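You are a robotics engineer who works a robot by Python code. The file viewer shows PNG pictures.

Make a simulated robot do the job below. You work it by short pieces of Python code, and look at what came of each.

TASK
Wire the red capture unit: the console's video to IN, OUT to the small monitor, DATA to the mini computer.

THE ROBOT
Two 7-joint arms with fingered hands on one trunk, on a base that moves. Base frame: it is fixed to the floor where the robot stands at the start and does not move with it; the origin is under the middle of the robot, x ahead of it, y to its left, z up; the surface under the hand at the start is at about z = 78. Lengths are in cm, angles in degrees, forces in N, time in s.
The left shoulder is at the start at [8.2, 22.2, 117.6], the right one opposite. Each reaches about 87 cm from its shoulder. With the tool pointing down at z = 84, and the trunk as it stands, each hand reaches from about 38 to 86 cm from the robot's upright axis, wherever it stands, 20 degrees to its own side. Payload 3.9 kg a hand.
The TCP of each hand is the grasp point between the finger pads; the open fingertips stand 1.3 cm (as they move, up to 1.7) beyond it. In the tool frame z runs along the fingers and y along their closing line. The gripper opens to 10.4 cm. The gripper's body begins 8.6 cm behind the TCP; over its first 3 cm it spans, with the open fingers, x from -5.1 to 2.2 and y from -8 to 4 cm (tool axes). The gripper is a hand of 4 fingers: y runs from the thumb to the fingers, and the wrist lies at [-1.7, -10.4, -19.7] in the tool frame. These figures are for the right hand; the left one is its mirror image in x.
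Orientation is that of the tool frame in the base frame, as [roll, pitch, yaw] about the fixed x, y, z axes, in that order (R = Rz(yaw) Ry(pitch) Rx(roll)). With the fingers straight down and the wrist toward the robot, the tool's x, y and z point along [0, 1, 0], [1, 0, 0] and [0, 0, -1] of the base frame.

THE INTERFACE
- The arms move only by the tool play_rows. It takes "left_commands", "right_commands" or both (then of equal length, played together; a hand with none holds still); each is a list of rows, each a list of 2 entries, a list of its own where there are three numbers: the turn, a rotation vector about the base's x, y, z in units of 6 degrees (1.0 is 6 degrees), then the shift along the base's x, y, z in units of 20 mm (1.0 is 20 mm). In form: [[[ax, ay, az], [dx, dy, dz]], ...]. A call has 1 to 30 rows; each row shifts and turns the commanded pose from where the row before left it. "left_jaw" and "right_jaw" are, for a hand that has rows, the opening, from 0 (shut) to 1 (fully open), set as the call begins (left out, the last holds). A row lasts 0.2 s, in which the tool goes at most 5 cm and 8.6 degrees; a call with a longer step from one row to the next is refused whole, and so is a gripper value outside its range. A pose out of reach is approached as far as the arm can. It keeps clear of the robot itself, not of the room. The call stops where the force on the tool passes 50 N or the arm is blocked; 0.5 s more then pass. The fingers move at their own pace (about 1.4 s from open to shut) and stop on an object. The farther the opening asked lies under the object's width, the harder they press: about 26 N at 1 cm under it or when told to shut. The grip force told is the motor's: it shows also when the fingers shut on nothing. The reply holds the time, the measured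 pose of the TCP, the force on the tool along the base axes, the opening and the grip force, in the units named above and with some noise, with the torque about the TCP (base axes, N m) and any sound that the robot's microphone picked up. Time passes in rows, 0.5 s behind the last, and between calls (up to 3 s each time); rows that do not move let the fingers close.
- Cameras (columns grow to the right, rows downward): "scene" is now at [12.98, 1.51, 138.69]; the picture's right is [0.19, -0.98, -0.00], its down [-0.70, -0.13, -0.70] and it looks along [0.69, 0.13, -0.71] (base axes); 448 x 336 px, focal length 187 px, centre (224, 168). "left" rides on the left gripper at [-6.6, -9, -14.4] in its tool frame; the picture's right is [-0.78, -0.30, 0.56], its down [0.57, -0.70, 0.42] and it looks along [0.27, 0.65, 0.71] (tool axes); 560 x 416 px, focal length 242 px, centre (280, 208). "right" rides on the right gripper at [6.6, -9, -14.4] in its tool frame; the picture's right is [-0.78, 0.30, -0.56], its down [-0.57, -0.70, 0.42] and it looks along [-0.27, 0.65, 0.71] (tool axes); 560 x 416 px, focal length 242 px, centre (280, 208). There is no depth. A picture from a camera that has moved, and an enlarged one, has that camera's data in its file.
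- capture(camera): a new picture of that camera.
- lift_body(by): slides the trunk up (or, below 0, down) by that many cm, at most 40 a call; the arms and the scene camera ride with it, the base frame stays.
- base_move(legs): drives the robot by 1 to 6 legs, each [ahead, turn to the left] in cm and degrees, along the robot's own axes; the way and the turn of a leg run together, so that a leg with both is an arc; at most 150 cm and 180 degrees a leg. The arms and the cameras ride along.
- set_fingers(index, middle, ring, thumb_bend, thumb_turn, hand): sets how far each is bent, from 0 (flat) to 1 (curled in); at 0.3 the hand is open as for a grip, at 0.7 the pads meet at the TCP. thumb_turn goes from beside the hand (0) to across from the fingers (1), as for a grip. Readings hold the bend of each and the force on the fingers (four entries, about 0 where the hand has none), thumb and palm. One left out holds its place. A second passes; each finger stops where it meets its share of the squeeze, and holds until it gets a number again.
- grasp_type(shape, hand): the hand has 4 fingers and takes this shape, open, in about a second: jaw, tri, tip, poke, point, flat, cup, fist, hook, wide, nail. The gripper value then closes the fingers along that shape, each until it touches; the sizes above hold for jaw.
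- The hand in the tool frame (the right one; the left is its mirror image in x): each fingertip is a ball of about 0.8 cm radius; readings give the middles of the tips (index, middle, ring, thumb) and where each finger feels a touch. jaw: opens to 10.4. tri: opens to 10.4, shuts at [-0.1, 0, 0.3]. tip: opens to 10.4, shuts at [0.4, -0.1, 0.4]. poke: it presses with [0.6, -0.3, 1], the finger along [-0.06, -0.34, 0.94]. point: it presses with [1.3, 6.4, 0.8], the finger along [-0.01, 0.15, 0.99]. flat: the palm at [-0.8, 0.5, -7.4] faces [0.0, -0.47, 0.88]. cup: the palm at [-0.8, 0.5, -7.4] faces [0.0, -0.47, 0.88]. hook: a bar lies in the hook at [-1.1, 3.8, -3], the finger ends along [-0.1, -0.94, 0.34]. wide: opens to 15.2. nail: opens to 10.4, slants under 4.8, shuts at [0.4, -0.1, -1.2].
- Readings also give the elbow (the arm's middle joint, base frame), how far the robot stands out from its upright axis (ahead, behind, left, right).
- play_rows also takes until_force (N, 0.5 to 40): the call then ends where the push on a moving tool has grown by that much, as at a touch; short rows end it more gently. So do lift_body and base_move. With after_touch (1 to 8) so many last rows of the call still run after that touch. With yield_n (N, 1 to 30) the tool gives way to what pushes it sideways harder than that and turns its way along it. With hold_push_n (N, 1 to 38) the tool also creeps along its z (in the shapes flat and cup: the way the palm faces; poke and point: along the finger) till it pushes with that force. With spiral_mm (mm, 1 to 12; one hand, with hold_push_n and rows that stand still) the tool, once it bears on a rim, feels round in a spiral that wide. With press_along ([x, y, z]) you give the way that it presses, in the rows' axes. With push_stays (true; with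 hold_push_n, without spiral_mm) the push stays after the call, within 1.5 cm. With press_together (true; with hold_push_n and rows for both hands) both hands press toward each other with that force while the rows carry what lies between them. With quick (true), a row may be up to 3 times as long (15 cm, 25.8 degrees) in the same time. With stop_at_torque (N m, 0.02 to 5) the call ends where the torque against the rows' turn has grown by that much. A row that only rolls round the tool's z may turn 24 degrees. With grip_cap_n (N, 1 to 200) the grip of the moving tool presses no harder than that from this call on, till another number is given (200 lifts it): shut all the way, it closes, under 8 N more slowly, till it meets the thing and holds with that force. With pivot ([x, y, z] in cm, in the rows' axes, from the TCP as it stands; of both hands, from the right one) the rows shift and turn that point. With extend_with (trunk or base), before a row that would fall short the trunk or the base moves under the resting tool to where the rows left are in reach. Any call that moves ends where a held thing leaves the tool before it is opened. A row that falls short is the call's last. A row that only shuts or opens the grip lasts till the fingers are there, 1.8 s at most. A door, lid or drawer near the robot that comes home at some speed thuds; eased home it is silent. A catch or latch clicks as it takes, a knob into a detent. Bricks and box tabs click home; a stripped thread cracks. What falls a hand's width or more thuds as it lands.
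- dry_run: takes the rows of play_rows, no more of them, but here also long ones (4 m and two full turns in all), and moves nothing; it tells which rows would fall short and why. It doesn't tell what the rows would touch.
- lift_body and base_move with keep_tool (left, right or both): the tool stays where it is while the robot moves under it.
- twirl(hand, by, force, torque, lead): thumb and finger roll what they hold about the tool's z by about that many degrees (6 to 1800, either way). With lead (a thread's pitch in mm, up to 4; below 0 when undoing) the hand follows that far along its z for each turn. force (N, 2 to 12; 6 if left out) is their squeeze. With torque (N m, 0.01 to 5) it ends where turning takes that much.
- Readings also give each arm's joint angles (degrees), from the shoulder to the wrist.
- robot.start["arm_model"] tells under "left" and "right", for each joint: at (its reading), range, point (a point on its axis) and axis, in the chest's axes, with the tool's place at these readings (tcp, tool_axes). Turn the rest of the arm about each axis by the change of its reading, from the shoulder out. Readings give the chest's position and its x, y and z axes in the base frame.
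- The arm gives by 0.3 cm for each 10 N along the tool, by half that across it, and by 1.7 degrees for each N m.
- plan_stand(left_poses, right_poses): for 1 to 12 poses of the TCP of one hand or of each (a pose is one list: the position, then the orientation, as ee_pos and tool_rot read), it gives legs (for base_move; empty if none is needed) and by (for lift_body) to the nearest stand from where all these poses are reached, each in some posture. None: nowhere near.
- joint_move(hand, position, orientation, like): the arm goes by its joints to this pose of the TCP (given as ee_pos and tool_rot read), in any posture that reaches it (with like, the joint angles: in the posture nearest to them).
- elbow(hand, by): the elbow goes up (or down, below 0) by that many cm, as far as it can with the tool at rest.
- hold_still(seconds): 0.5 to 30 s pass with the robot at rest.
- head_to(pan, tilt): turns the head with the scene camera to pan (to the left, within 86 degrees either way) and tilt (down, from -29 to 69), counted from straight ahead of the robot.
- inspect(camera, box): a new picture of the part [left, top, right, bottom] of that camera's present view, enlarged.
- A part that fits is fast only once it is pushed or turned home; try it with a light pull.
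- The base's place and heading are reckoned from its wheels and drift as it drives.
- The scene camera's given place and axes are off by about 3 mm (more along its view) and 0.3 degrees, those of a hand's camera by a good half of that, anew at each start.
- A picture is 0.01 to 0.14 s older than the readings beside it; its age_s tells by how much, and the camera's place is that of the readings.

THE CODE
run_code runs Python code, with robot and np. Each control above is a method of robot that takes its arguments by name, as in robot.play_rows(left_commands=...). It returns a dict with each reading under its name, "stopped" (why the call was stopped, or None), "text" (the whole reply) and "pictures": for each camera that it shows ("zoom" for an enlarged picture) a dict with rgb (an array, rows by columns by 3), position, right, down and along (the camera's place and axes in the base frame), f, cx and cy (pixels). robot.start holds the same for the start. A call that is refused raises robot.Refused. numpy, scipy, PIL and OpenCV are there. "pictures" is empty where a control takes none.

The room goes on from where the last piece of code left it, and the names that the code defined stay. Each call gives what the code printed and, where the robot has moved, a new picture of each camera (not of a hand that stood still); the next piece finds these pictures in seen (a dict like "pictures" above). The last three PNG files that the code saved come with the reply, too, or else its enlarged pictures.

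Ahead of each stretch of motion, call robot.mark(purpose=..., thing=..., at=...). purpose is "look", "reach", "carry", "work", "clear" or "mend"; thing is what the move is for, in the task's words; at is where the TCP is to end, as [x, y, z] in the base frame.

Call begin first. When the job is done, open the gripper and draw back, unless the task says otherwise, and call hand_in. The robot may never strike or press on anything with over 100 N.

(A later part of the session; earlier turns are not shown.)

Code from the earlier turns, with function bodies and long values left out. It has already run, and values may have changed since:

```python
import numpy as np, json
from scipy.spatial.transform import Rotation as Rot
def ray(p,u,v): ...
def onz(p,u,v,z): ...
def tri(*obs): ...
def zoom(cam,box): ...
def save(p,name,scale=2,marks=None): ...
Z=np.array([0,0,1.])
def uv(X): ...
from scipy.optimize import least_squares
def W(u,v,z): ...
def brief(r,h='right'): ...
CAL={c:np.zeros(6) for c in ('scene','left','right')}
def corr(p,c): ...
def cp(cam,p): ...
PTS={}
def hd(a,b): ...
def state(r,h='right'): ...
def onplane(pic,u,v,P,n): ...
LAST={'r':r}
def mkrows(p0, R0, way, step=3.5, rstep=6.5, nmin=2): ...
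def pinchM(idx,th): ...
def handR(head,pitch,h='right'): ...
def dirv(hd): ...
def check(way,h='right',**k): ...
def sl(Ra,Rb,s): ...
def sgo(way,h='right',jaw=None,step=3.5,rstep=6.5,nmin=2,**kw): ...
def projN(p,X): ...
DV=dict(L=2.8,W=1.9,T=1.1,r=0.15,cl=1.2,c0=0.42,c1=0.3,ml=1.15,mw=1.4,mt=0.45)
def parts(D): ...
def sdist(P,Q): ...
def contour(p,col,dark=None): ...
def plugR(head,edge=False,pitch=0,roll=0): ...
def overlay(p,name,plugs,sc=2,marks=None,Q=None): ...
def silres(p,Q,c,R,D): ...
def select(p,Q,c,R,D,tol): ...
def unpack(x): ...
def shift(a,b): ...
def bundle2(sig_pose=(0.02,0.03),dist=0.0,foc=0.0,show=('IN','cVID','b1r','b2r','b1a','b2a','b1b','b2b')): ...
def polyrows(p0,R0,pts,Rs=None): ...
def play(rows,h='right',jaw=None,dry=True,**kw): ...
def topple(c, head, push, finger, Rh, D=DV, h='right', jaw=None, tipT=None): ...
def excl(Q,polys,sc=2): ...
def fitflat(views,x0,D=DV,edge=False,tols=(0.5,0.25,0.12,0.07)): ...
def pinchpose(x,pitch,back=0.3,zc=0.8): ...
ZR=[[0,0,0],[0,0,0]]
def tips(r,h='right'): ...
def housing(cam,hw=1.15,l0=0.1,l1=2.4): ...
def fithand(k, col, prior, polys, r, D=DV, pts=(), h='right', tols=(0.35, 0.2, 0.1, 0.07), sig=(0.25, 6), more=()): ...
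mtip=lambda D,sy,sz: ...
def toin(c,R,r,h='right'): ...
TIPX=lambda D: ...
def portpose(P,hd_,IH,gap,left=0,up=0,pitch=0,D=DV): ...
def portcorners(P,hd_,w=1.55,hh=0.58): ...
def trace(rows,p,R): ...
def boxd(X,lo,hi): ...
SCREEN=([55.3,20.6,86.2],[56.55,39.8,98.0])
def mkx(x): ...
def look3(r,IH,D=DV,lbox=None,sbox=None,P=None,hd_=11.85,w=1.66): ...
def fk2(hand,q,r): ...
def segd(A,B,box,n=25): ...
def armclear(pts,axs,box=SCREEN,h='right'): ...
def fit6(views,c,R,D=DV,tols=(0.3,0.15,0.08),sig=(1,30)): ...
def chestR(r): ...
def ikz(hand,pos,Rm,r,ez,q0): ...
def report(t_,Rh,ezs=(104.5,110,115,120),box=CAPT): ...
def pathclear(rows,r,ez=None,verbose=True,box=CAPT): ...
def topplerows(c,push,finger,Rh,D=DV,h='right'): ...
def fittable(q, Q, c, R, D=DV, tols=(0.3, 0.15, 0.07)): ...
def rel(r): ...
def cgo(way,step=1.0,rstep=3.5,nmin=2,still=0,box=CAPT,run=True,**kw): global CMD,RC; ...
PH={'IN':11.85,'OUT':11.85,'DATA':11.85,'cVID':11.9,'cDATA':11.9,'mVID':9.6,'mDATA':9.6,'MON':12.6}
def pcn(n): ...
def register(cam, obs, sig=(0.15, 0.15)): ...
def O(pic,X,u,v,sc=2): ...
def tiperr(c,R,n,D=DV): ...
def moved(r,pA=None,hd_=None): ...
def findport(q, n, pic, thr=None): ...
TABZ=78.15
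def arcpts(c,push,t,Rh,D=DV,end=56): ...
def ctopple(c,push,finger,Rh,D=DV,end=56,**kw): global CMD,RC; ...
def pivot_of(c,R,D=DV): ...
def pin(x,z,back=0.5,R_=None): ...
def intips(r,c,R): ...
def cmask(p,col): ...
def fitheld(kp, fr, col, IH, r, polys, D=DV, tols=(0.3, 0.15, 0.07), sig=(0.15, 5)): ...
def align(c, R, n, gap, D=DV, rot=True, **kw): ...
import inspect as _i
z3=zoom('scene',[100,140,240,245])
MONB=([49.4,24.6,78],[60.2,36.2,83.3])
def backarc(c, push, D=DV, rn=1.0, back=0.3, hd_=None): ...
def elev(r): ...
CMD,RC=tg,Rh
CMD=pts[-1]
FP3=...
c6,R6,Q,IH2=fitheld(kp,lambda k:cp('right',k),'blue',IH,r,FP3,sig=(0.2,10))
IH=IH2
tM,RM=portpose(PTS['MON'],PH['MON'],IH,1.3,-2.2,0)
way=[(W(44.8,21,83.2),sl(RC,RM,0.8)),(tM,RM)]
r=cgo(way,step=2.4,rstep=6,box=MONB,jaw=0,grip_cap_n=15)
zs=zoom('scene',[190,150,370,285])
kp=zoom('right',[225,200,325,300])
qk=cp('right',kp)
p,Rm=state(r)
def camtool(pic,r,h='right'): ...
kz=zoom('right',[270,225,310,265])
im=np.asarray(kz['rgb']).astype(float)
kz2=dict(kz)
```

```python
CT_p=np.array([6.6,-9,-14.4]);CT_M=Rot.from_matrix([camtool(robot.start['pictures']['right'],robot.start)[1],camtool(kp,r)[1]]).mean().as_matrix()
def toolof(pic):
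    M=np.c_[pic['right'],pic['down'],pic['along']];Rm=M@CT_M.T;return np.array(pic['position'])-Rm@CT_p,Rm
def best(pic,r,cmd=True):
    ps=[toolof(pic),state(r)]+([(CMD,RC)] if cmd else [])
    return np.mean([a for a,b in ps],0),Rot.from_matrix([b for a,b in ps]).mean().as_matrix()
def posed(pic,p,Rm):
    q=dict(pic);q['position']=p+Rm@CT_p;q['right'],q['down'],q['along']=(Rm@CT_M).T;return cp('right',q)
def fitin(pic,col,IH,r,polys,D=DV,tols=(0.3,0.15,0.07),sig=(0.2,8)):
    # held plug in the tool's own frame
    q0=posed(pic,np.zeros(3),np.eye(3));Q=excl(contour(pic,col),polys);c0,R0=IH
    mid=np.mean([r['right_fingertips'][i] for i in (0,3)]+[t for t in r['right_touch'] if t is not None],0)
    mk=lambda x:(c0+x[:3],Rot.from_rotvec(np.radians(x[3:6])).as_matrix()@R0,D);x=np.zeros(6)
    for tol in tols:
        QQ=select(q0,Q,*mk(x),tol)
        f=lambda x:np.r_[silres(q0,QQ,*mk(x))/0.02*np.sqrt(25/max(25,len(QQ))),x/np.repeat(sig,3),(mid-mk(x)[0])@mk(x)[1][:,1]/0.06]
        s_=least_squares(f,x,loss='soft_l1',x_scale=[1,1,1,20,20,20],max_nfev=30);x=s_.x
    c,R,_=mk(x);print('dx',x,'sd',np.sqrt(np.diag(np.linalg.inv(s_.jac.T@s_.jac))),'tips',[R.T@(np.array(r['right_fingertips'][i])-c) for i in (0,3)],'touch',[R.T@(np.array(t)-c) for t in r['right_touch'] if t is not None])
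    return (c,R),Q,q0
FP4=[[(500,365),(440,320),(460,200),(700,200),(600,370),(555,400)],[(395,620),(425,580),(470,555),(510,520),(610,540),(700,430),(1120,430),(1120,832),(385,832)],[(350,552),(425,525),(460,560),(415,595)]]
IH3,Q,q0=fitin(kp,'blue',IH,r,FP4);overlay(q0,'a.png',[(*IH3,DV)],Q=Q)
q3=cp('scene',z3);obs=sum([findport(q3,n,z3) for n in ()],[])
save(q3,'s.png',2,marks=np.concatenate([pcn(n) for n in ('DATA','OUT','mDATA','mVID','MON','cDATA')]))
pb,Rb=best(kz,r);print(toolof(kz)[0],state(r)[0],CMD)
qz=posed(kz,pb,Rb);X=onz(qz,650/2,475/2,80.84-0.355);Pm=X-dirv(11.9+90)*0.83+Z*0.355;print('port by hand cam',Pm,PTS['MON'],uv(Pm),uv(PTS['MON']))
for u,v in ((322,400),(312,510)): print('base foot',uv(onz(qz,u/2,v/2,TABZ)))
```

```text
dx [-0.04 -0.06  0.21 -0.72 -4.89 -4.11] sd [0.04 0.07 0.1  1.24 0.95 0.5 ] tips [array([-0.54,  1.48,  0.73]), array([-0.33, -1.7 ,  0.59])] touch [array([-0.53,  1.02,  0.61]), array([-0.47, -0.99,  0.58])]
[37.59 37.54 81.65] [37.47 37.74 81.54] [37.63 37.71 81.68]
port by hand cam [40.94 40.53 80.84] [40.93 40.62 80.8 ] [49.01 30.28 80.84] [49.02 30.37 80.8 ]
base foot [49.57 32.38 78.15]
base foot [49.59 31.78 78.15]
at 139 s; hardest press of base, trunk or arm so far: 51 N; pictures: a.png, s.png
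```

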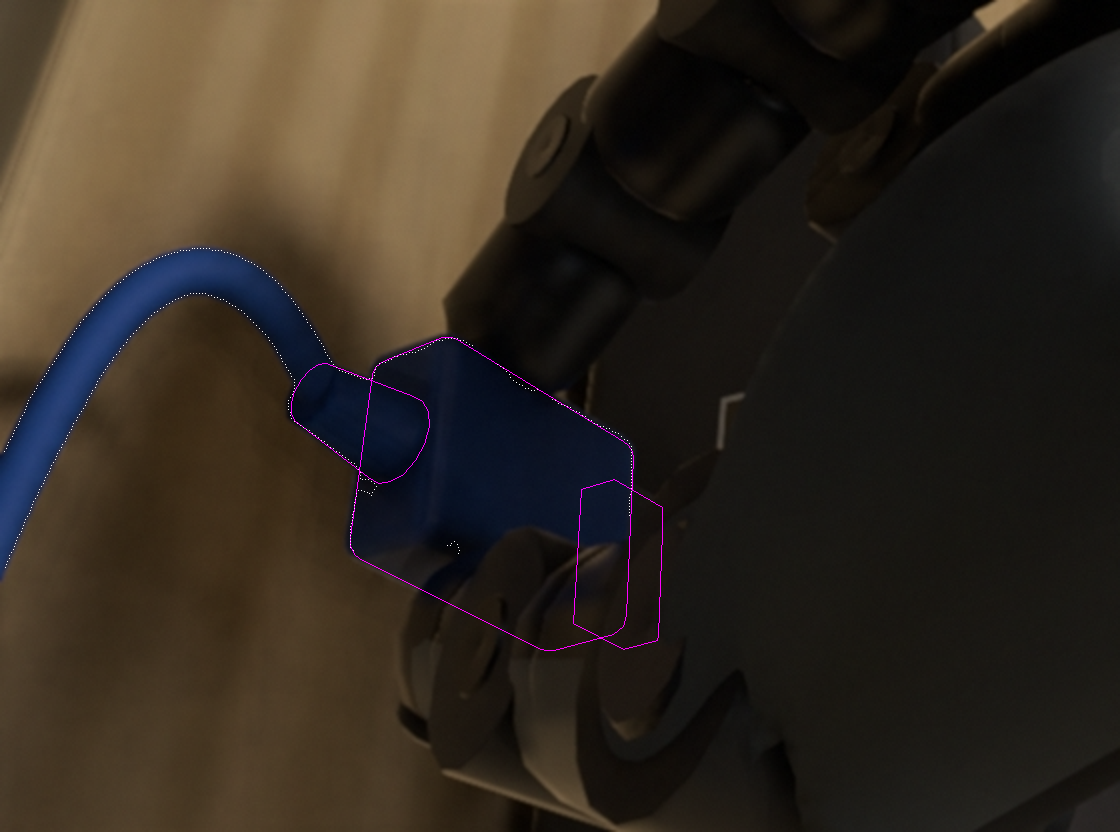

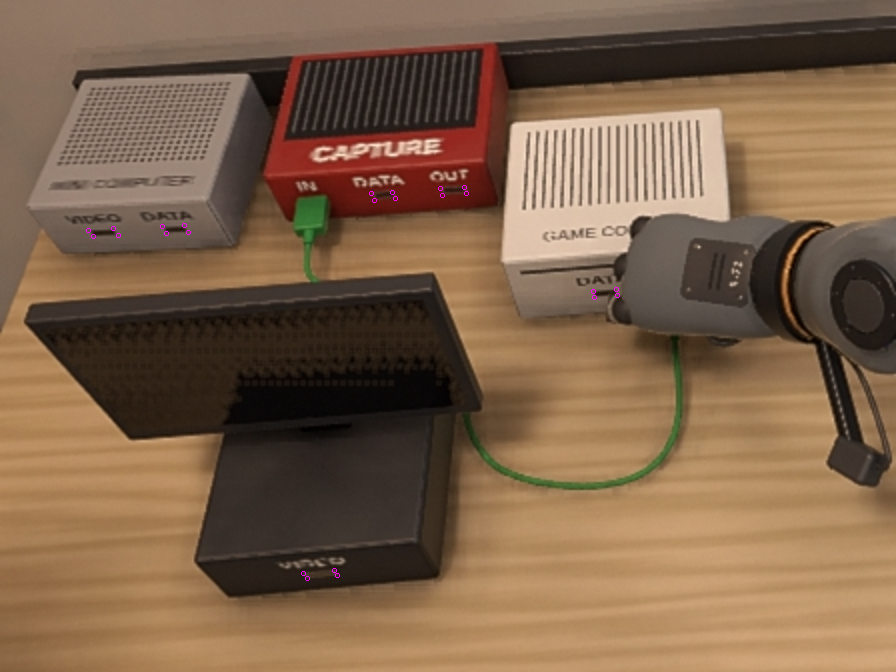

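```python
PTS['MON']=np.array([40.94,40.56,80.84])
v=q0['position']-IH3[0];v/=np.linalg.norm(v);IH=(IH3[0]+v*0.08,IH3[1])
d=dirv(PH['MON']);lf=dirv(PH['MON']+90)
tiperr(pb+Rb@IH[0],Rb@IH[1],'MON')
t_,Rh=portpose(PTS['MON'],PH['MON'],IH,0.4);report(t_,Rh,box=MONB)
tE,_=portpose(PTS['MON'],PH['MON'],IH,-0.95);report(tE,Rh,box=MONB)
r=cgo([(CMD+t_-pb,Rh@Rb.T@RC)],step=0.8,rstep=2.5,box=MONB,jaw=0,grip_cap_n=20);tips(r)
kp=zoom('right',[225,200,325,300])
IH3,Q,q0=fitin(kp,'blue',IH3,r,FP4);overlay(q0,'a.png',[(*IH3,DV)],Q=Q)
pb,Rb=best(kp,r);print(toolof(kp)[0],state(r)[0],CMD);tiperr(pb+Rb@(IH3[0]+v*0.08),Rb@IH3[1],'MON');print(Rot.from_matrix(Rb@IH3[1]).as_euler('ZYX',degrees=True)*[1,-1,1])
```

```text
tip ahead,left,up [-1.34 -2.12 -0.04]
cam 20.2 knuckle 2.2 | ez 104(e0.0): [16.2 20.1  9.8] ez 110(e0.0): [14.7 18.2 10.5] ez 115(e0.0): [13.4 16.5 11.2] ez 120(e0.0): [12.  14.7 11.3] 
cam 18.8 knuckle 1.6 | ez 104(e0.0): [15.2 19.   8.5] ez 110(e0.0): [13.9 17.2  9.2] ez 115(e0.0): [12.6 15.5  9.8] ez 120(e0.0): [11.3 13.7 10. ] 
min cam,knuckle,forearm,disc,wrist [20.1   2.24 16.47 20.49  9.6 ] 6
t 140.6 stopped None pos [38.05, 40.02, 81.8] rot [171.8, 14.7, 177.0] F [0.8, -0.9, -0.4] T [-0.03, -0.01, -0.01] w 1.3 g 8.6
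tips [array([37.43, 41.32, 81.42]), array([38.3 , 38.26, 81.29])] [8.5, 0.0, 0.0, 0.0, 8.8, 0.0] [[0.76, 1.23, 0.37], [-1.1, -0.28, -5.71], [-3.0, -0.41, -6.47], [-0.2, -1.81, 0.32]]
dx [-0.03 -0.02 -0.01  1.44 -1.6  -1.17] sd [0.04 0.07 0.11 1.31 1.1  0.49] tips [array([-0.53,  1.48,  0.78]), array([-0.35, -1.69,  0.52])] touch [array([-0.57,  0.91,  0.75]), array([-0.46, -1.09,  0.56])]
[38.16 39.95 81.97] [38.05 40.02 81.8 ] [38.17 40.12 81.95]
tip ahead,left,up [-0.37 -0.05  0.09]
[12.52  1.35 -2.17]
at 141 s; hardest press of base, trunk or arm so far: 51 N; pictures: scene, right, a.png
```

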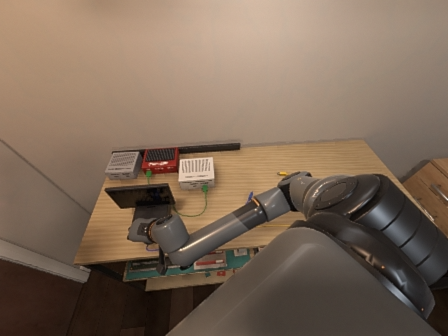

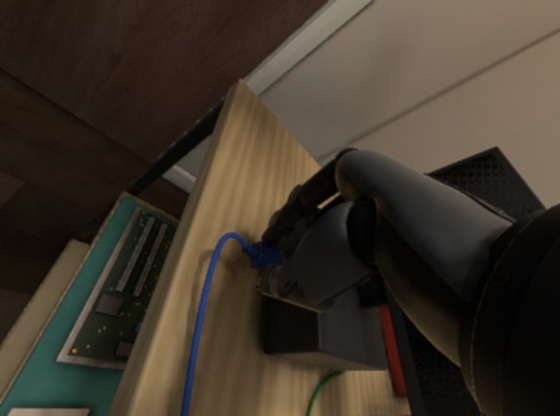

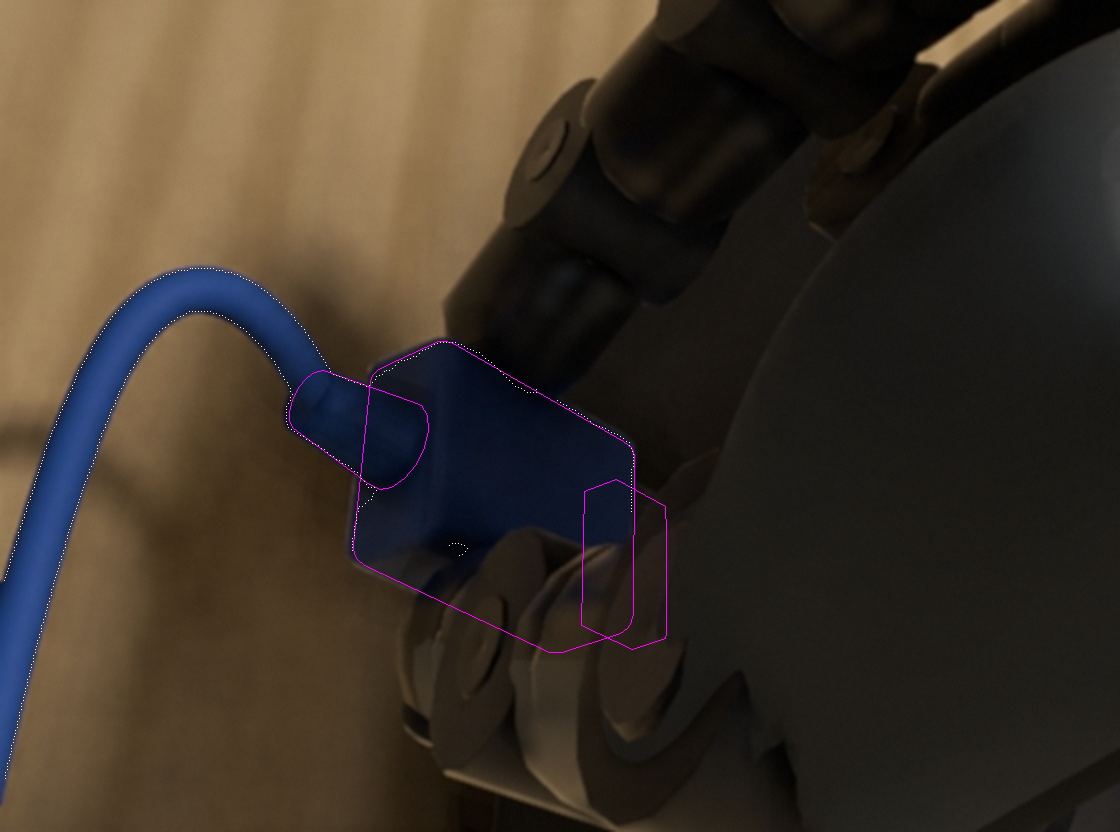

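```python
IH=(IH3[0]+v*0.08,IH3[1]);pA=state(r)[0].copy()
def terr(r,n,D=DV):
    p,Rm=state(r);return tiperr(p+Rm@IH[0],Rm@IH[1],n,D)
robot.mark(purpose='work',thing="blue cable into the monitor's VIDEO port",at=list(CMD+d*1.35))
pts=[CMD+lf*0.04-Z*0.08+d*a for a in np.r_[0.08,0.2+0.13*np.arange(7)]]
r=play(polyrows(CMD,RC,pts),jaw=0,grip_cap_n=30,until_force=4)
CMD=pts[-1] if not r['stopped'] else state(r)[0]
moved(r);terr(r,'MON');tips(r)
kp=zoom('right',[225,200,325,300]);q0=posed(kp,np.zeros(3),np.eye(3));q0['rgb']=np.clip(np.asarray(kp['rgb'])*2.0,0,255);overlay(q0,'a.png',[(*IH3,DV)])
```

```text
t 143.0 stopped stopped in row 8 (right hand): the force on the tool changed by as much as was asked; the commanded pose now lies on the row's line, as far along as the tool got pos [38.75, 40.09, 81.85] rot [171.8, 14.7, 177.0] F [-2.4, -2.8, -0.3] T [-0.06, 0.0, -0.05] w 1.12 g 22.2
moved [ 0.7  -0.08  0.05] F [-2.93 -2.24 -0.3 ] [20.0, 0.1, 0.0, 0.1, 21.2, 0.0] []
tip ahead,left,up [ 0.25 -0.12  0.03]
tips [array([38.13, 41.32, 81.46]), array([39.  , 38.37, 81.45])] [20.0, 0.1, 0.0, 0.1, 21.2, 0.0] [[0.76, 1.15, 0.37], [-1.1, -0.28, -5.71], [-3.0, -0.41, -6.47], [-0.23, -1.76, 0.23]]
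at 143 s; hardest press of base, trunk or arm so far: 51 N; pictures: scene, right, a.png
```

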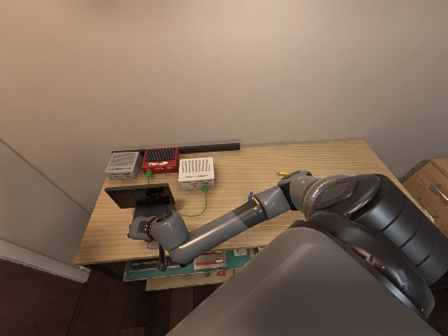

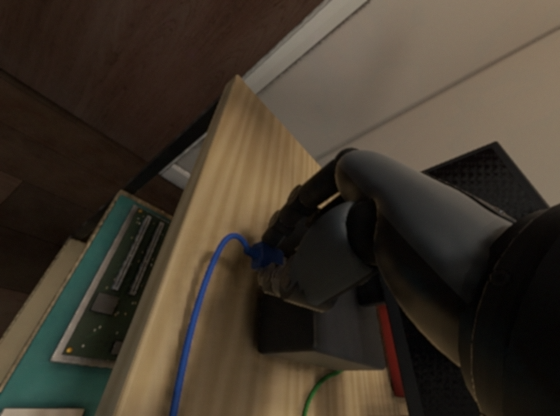

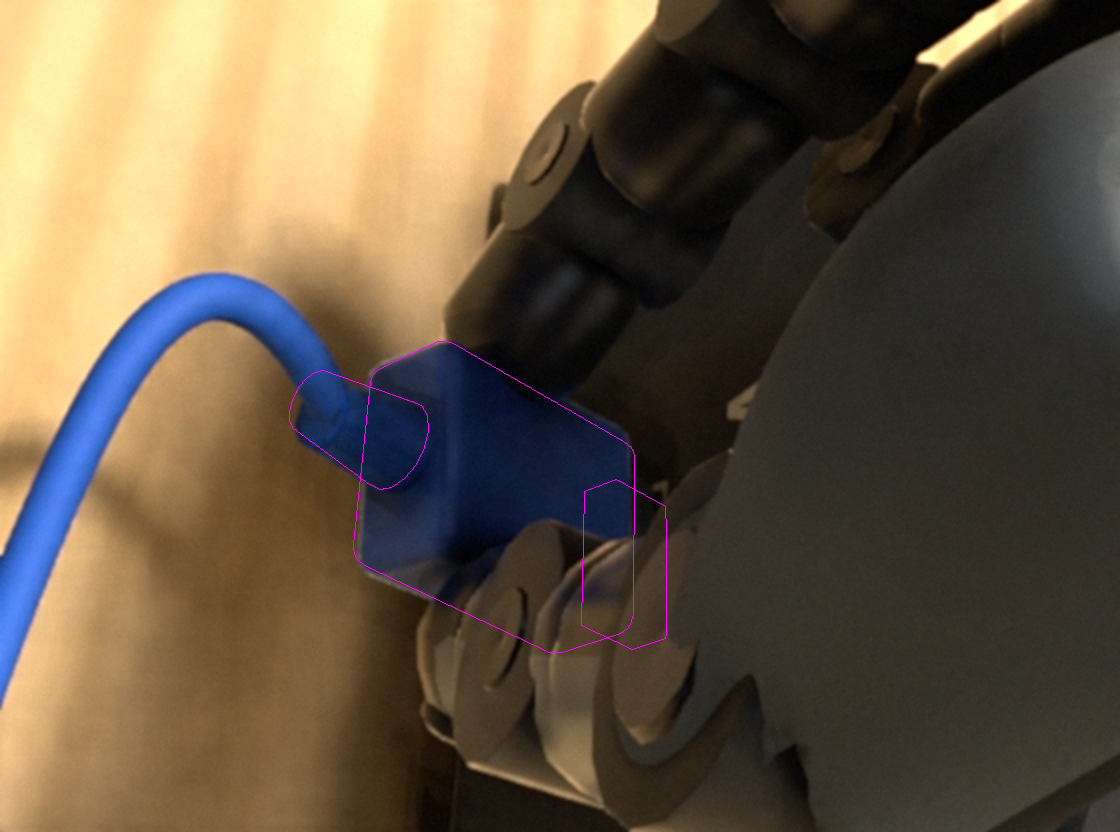

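```python
kb=dict(kp);kb['rgb']=np.clip(np.asarray(kp['rgb'])*1.8,0,255).astype(np.uint8)
FP5=[[(500,365),(440,335),(460,200),(700,200),(600,370),(565,400)],[(410,630),(440,580),(490,545),(540,512),(625,535),(700,430),(1120,430),(1120,832),(385,832)],[(365,572),(440,552),(470,560),(425,600)]]
IH4,Q,q0=fitin(kb,'blue',IH3,r,FP5);overlay(q0,'a.png',[(*IH4,DV)],Q=Q)
pb,Rb=best(kp,r,cmd=False);tiperr(pb+Rb@(IH4[0]+v*0.08),Rb@IH4[1],'MON');print(Rot.from_matrix(Rb@IH4[1]).as_euler('ZYX',degrees=True)*[1,-1,1])
kz=zoom('right',[268,243,298,273]);qz=posed(kz,pb,Rb);qz['rgb']=np.clip(np.asarray(kz['rgb'])*3.0,0,255);overlay(qz,'b.png',[(pb+Rb@IH4[0],Rb@IH4[1],DV)],marks=pcn('MON'))
```

```text
dx [-0.04  0.07  0.06  0.01  3.32 -3.79] sd [0.04 0.08 0.12 1.08 0.9  0.47] tips [array([-0.55,  1.39,  0.78]), array([-0.56, -1.69,  0.63])] touch [array([-0.58,  0.89,  0.73]), array([-0.46, -1.07,  0.57])]
tip ahead,left,up [ 0.36  0.12 -0.16]
[16.6  -1.55 -2.42]
at 143 s; hardest press of base, trunk or arm so far: 51 N; pictures: a.png, b.png
```

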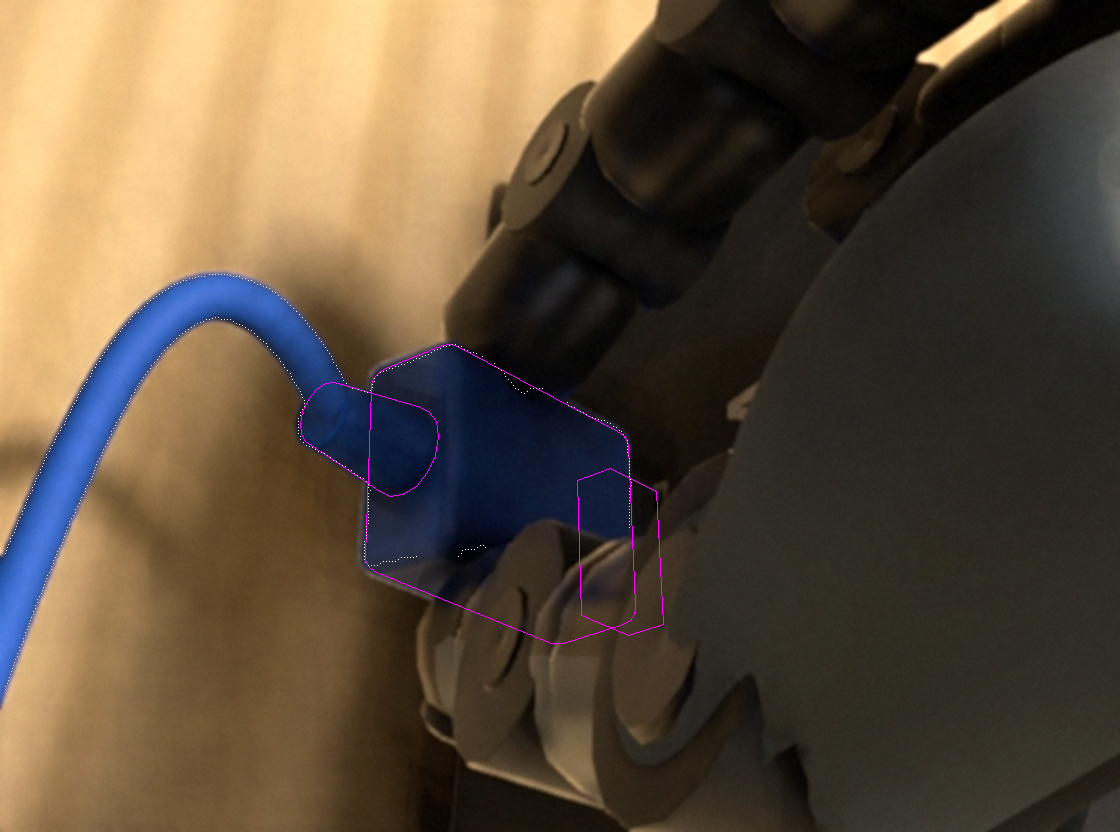

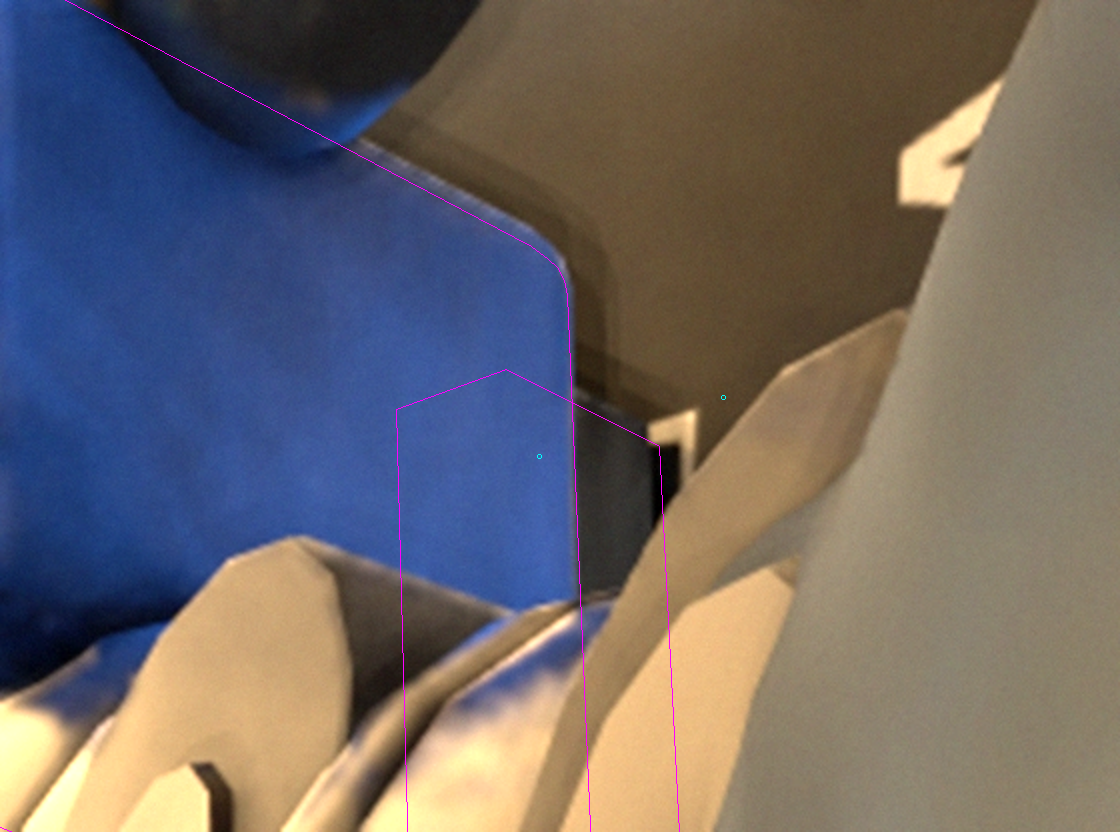

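```python
IH=(IH4[0]+v*0.08,IH4[1])
line0=pts[0];CMD=line0+d*((state(r)[0]-line0)@d)
tipw=pb+Rb@(IH[0]+IH[1][:,0]*TIPX(DV))
dR=Rot.from_rotvec(np.radians(-4.2*Z+(-1.0)*lf+1.5*d)).as_matrix()
C1=CMD+(dR-np.eye(3))@(pb-tipw)-lf*0.16+Z*0.02;R1=dR@RC
pts=[(CMD+C1)/2-d*0.08,C1-d*0.05]+[C1+d*a for a in 0.13*np.arange(1,7)]
r=play(polyrows(CMD,RC,pts,[sl(RC,R1,0.5)]+[R1]*7),jaw=0,grip_cap_n=24,until_force=7);RC=R1
CMD=pts[-1] if not r['stopped'] else C1+d*((state(r)[0]-C1)@d)
moved(r);terr(r,'MON');tips(r)
kz=zoom('right',[262,240,298,276]);pb,Rb=best(kz,r,cmd=False);qz=posed(kz,pb,Rb);qz['rgb']=np.clip(np.asarray(kz['rgb'])*3.0,0,255);overlay(qz,'b.png',[(pb+Rb@IH4[0],Rb@IH4[1],DV)],marks=pcn('MON'))
```

```text
t 145.3 stopped stopped in row 8 (right hand): the force on the tool changed by as much as was asked; the commanded pose now lies on the row's line, as far along as the tool got pos [38.8, 40.24, 81.91] rot [169.9, 14.7, 172.1] F [-2.3, -1.5, -0.7] T [-0.01, 0.04, -0.06] w 1.23 g 24.0
moved [0.78 0.06 0.11] F [-2.56 -0.99 -0.7 ] [22.0, 0.1, 0.1, 0.0, 22.2, 0.0] []
tip ahead,left,up [ 0.41  0.08 -0.04]
tips [array([38.28, 41.52, 81.56]), array([38.96, 38.48, 81.34])] [22.0, 0.1, 0.1, 0.0, 22.2, 0.0] [[0.76, 1.15, 0.37], [-1.1, -0.28, -5.71], [-3.01, -0.4, -6.36], [-0.24, -1.81, 0.34]]
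at 145 s; hardest press of base, trunk or arm so far: 51 N; pictures: scene, right, b.png
```

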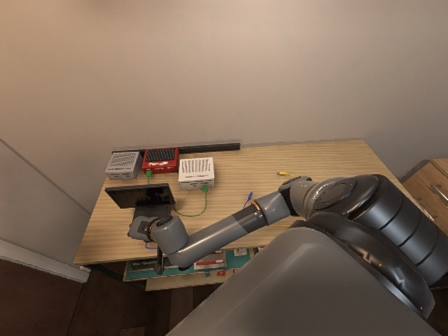

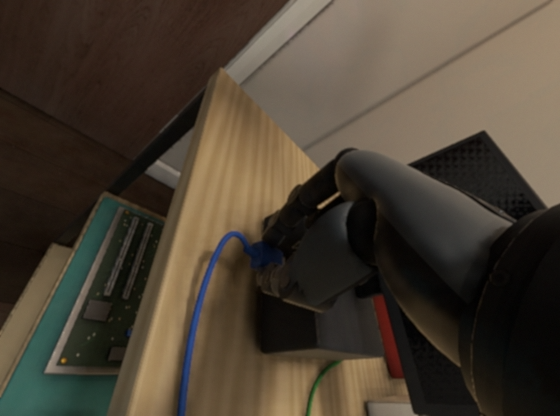

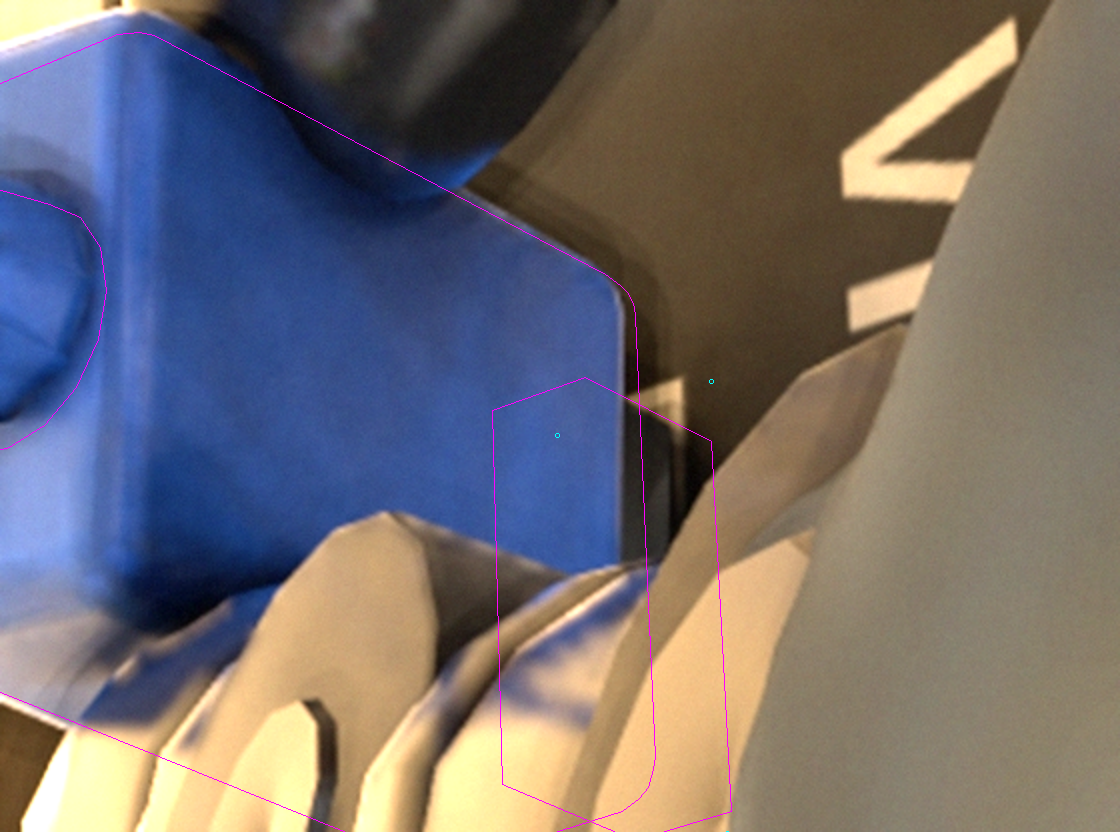

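```python
C1=CMD-lf*0.04
pts=[C1+d*a for a in 0.15*np.arange(1,15)]
r=play(polyrows(CMD,RC,pts),jaw=0,grip_cap_n=24,until_force=13)
CMD=pts[-1] if not r['stopped'] else C1+d*((state(r)[0]-C1)@d)
moved(r);terr(r,'MON');tips(r)
kz=zoom('right',[245,225,305,285]);pb,Rb=best(kz,r,cmd=False);qz=posed(kz,pb,Rb);qz['rgb']=np.clip(np.asarray(kz['rgb'])*3.0,0,255);overlay(qz,'b.png',[(pb+Rb@IH4[0],Rb@IH4[1],DV)],marks=pcn('MON'))
```

```text
t 148.6 stopped None pos [40.59, 40.6, 81.83] rot [169.9, 14.8, 172.4] F [-9.9, -0.8, 1.8] T [-0.04, 0.05, 0.01] w 1.22 g 24.1
moved [2.61 0.04 0.03] F [-9.85  1.26  1.8 ] [26.5, 0.1, 0.0, 0.0, 24.6, 0.1] []
tip ahead,left,up [ 2.23  0.07 -0.12]
tips [array([40.06, 41.88, 81.48]), array([40.63, 38.89, 81.27])] [26.5, 0.1, 0.0, 0.0, 24.6, 0.1] [[0.76, 1.15, 0.37], [-1.1, -0.28, -5.71], [-3.01, -0.4, -6.36], [-0.11, -1.77, 0.3]]
at 149 s; hardest press of base, trunk or arm so far: 51 N; pictures: scene, right, b.png
```

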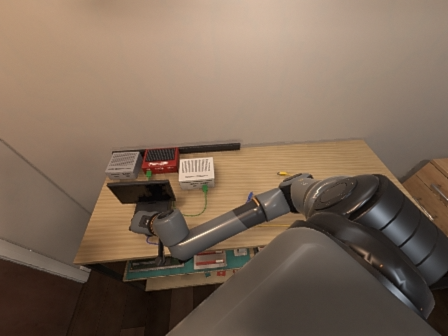

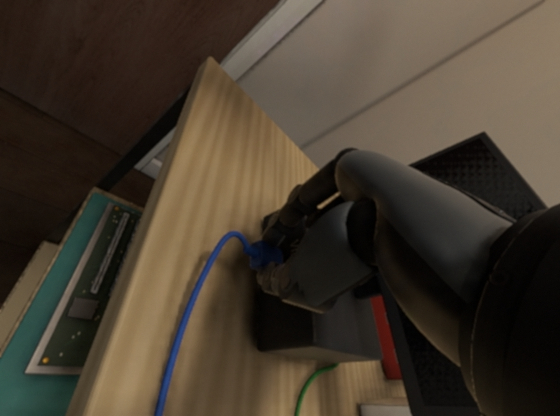

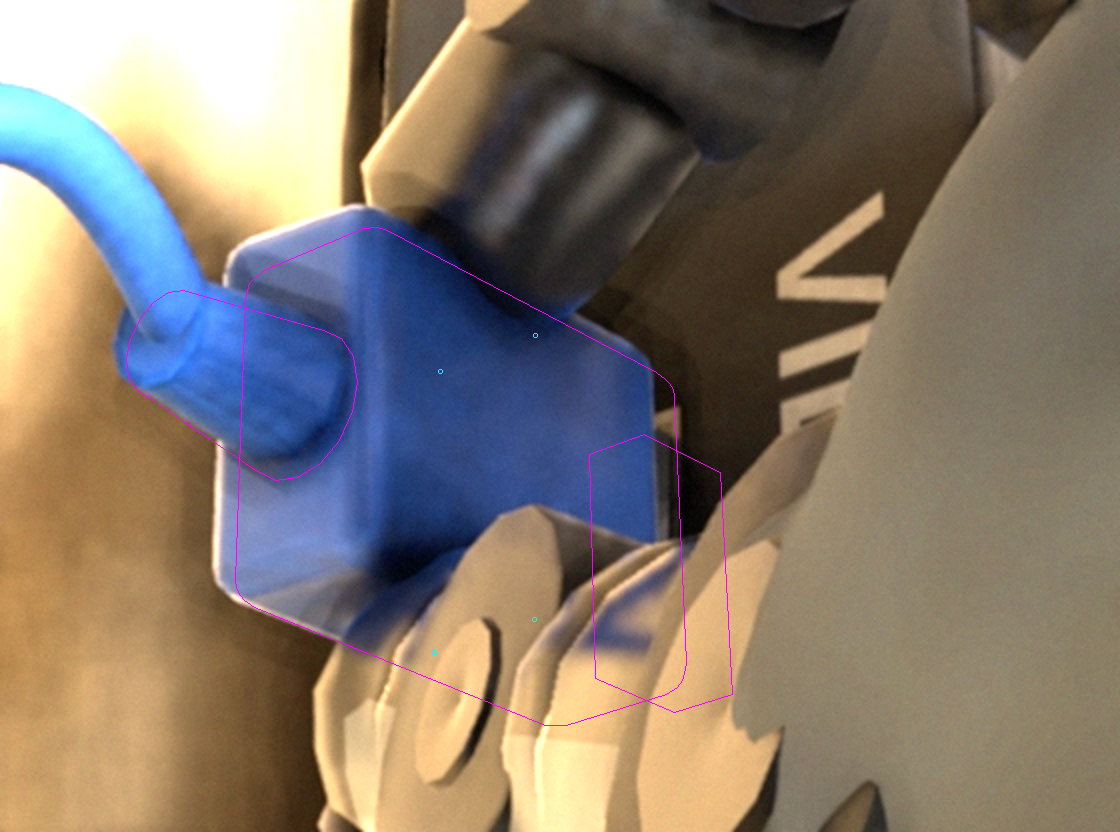

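```python
print([l for l in r['text'].split('\n') if not l.startswith(('left','right'))])
zs=zoom('scene',[95,165,195,240]);qs=cp('scene',zs)
def boxpts(lo,hi): return np.array([W(u,v_,z) for u in (lo[0],hi[0]) for v_ in (lo[1],hi[1]) for z in (lo[2],hi[2])])
save(qs,'s.png',2,marks=boxpts(*SCREEN))
save(q3,'b.png',2,marks=boxpts(*SCREEN))
pl=robot.capture(camera='left')['pictures']['left'];save(cp('left',pl),'l.png',2,marks=boxpts(*SCREEN))
```

```text
['time: 148.6', 'trunk travel left (down, up): [-69.9, 24.1]', 'robot x, y, heading: [7.09, 6.85, 44.6]', 'stands out: [64.2, 23.9, 40.8, 43.3]', 'chest position: [7.07, 7.05, 124.69]', 'chest axes: [[0.7148, 0.6993, 0.0011], [-0.6993, 0.7148, -0.001], [-0.0014, -0.0001, 1.0]]', 'head pan, tilt: [-37.9, 50.0]', 'hardest press of base, trunk or arm so far: 51 N', 'stops so far: 1']
at 149 s; hardest press of base, trunk or arm so far: 51 N; pictures: s.png, b.png, l.png
```

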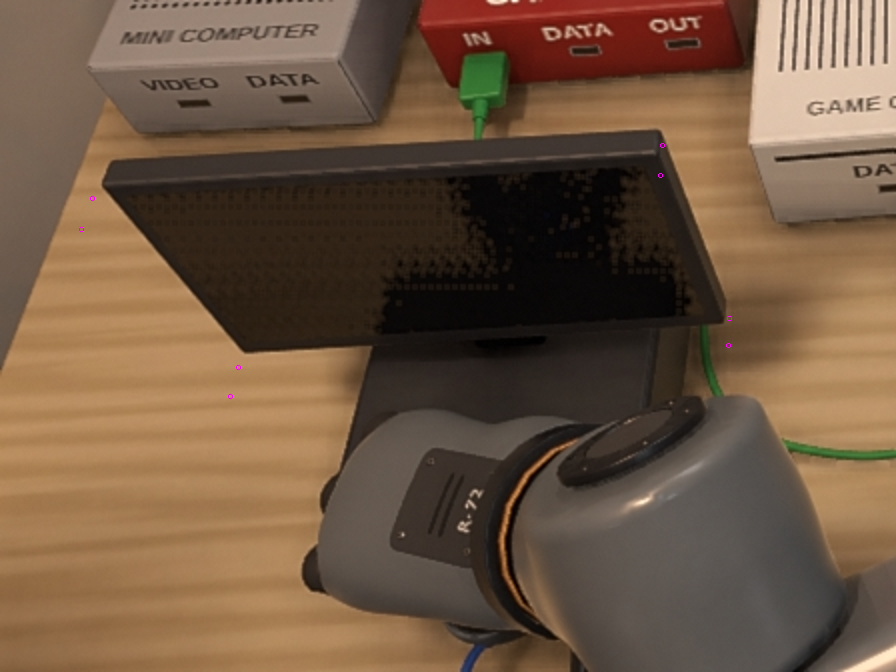

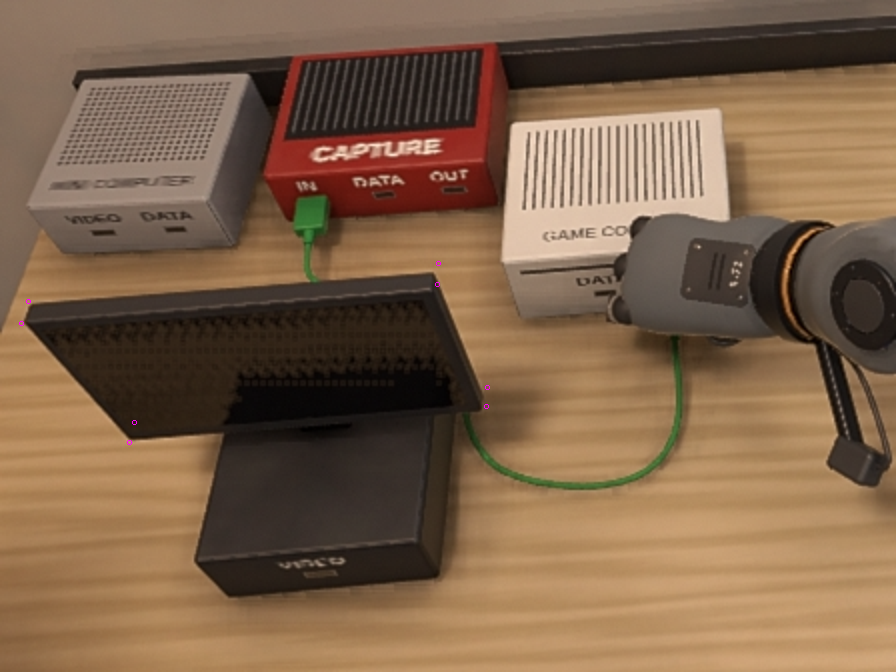

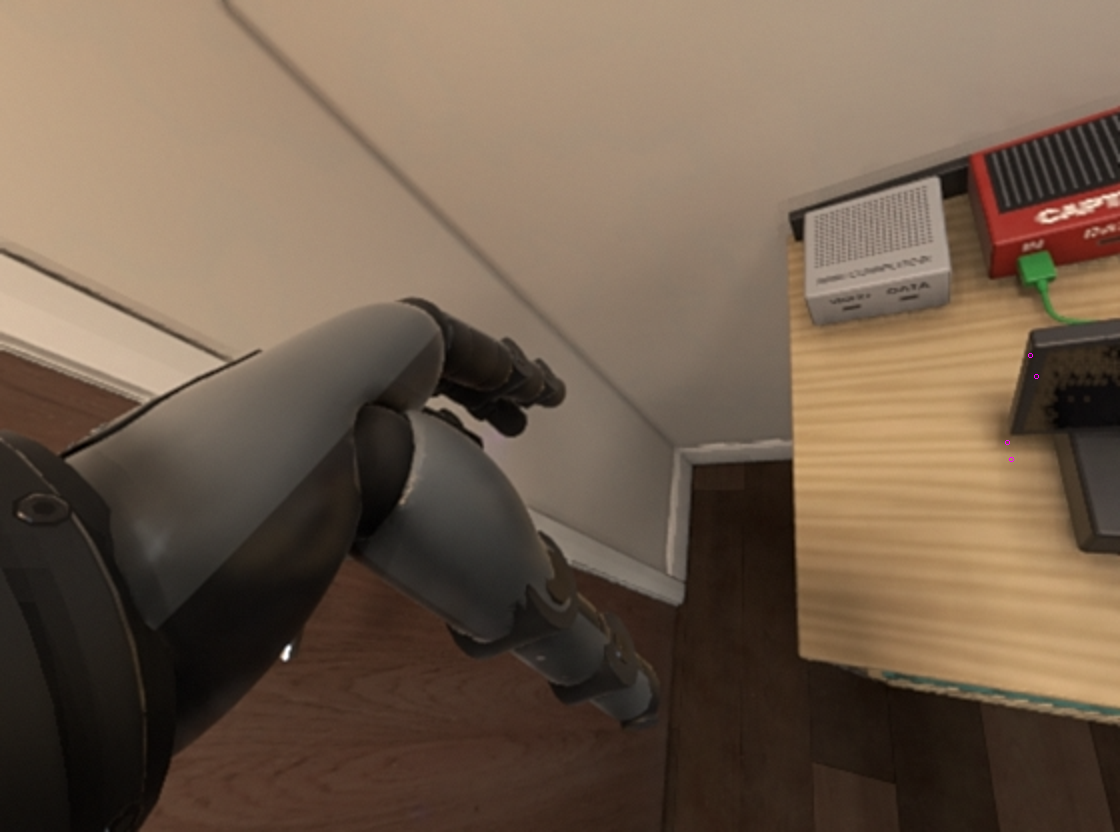

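```python
ql=cp('left',pl)
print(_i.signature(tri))
for a,b in (((104,184),(1033,347)),((108,161),(1030,331))):
    o1,d1=np.array(qs['position']),ray(qs,a[0]/2,a[1]/2);o2,d2=np.array(ql['position']),ray(ql,b[0]/2,b[1]/2)
    d1=d1[-1] if isinstance(d1,tuple) else d1;d2=d2[-1] if isinstance(d2,tuple) else d2
    t=np.linalg.lstsq(np.c_[d1,-d2],o2-o1,rcond=None)[0];print(uv(o1+t[0]*d1),uv(o2+t[1]*d2))
for a in ((104,184),(108,161),(662,155),(658,130)): print(uv(onz(qs,a[0]/2,a[1]/2,97.9)))
for a in ((27,322),(31,305),(436,290),(434,273)): print('old',uv(onz(q3,a[0]/2,a[1]/2,97.9)))
ptsR,axR=fk2('right',r['right_joint angles'],r);print('right wrist',uv(ptsR[5]),'disc',uv(ptsR[5]-axR[5]*9.6),'elbow',uv(ptsR[3]))
RL=np.c_[dirv(101.9),dirv(11.9),-Z];tl=W(57.2,32,99.2)
print('left wrist',uv(tl+RL@[1.7,-10.4,-19.7]),'cam',uv(tl+RL@[-6.6,-9,-14.4]))
pL,RL0=state(r,'left')
rowsL=mkrows(pL,RL0,[(W(54,40,106),sl(RL0,RL,0.8)),(tl+Z*2.5,RL),(tl+Z*0.8,RL)],3.5,6.5);print(len(rowsL),robot.dry_run(left_commands=rowsL)['text'])
q,e=ikz('left',tl,RL,r,108,np.array(r['left_joint angles']));ptsL,axL=fk2('left',q,r);print(q.round(0),e,'left elbow',uv(ptsL[3]),'discs',uv(ptsL[5]+axL[5]*9.6),uv(ptsL[5]-axL[5]*9.6))
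```

```text
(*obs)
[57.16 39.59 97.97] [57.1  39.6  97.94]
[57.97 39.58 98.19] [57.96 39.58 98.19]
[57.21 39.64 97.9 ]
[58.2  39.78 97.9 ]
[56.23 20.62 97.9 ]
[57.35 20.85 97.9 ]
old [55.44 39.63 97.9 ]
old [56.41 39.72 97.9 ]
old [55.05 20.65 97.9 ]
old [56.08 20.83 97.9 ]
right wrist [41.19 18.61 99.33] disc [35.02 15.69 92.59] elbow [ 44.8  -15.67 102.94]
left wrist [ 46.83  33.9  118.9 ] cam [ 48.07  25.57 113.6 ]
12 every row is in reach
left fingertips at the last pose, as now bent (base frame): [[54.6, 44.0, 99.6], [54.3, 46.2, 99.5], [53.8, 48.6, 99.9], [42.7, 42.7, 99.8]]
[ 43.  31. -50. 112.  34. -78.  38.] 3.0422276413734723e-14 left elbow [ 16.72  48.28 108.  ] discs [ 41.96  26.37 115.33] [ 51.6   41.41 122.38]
at 149 s; hardest press of base, trunk or arm so far: 51 N; pictures: scene
```

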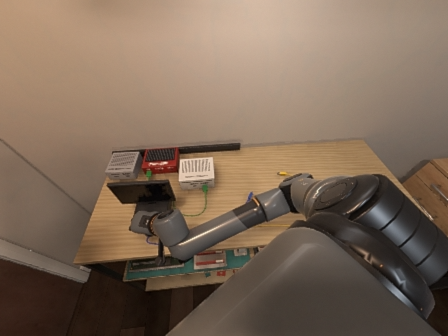

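```python
RL=np.c_[dirv(100.4),dirv(10.4),-Z];tl=W(57.33,32,99.15)
rowsL=mkrows(pL,RL0,[(W(54,40,106),sl(RL0,RL,0.8)),(tl+Z*2.5,RL),(tl+Z*0.7,RL)],3.5,6.5)
tipw=pb+Rb@(IH[0]+IH[1][:,0]*TIPX(DV));dR=Rot.from_rotvec(np.radians(-1.5*Z)).as_matrix()
C1=CMD+(dR-np.eye(3))@(pb-tipw)-d*0.25+Z*0.05;R1=dR@RC
rowsR=polyrows(CMD,RC,[(CMD+C1)/2,C1],[sl(RC,R1,0.5),R1])+[ZR]*(len(rowsL)-2)
print(robot.dry_run(left_commands=rowsL,right_commands=rowsR)['text'].split('\n')[0])
robot.mark(purpose='reach',thing='small monitor (to steady it)',at=list(tl))
r=robot.play_rows(left_commands=rowsL,right_commands=rowsR,left_jaw=0);LAST['r']=r;CMD,RC=C1,R1;brief(r,'left');brief(r);moved(r)
pL,RLm=state(r,'left');TL=[pL+RLm@np.array(t) for t in r['left_fingertips']];print([uv(t) for t in TL])
kl=zoom('left',[220,190,360,295]);save(cp('left',kl),'l.png',2,marks=TL+[W(u,v_,97.95) for u,v_ in ((57.15,39.6),(58.1,39.6),(56.8,32),(57.85,32),(56.25,20.7),(57.35,20.7))])
zs=zoom('scene',[95,150,195,225]);save(zs,'s.png',2)
```

```text
every row is in reach
t 152.1 stopped None pos [48.72, 43.99, 99.73] rot [-179.7, 0.1, 100.4] F [0.8, -0.6, 0.8] T [-0.03, 0.01, 0.04] w 0.2 g 0.0
t 152.1 stopped None pos [40.66, 40.77, 81.83] rot [170.0, 14.9, 170.9] F [-6.0, -2.9, -0.2] T [-0.07, 0.01, -0.05] w 1.19 g 24.2
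moved [2.71 0.2  0.03] F [-6.47 -1.6  -0.2 ] [24.9, 0.0, 0.0, 0.1, 25.4, 0.1] []
[array([57.92, 31.23, 99.25]), array([58.33, 33.01, 99.28]), array([58.38, 34.83, 99.69]), array([56.03, 31.93, 99.5 ])]
at 152 s; hardest press of base, trunk or arm so far: 51 N; pictures: scene, left, l.png, s.png
```

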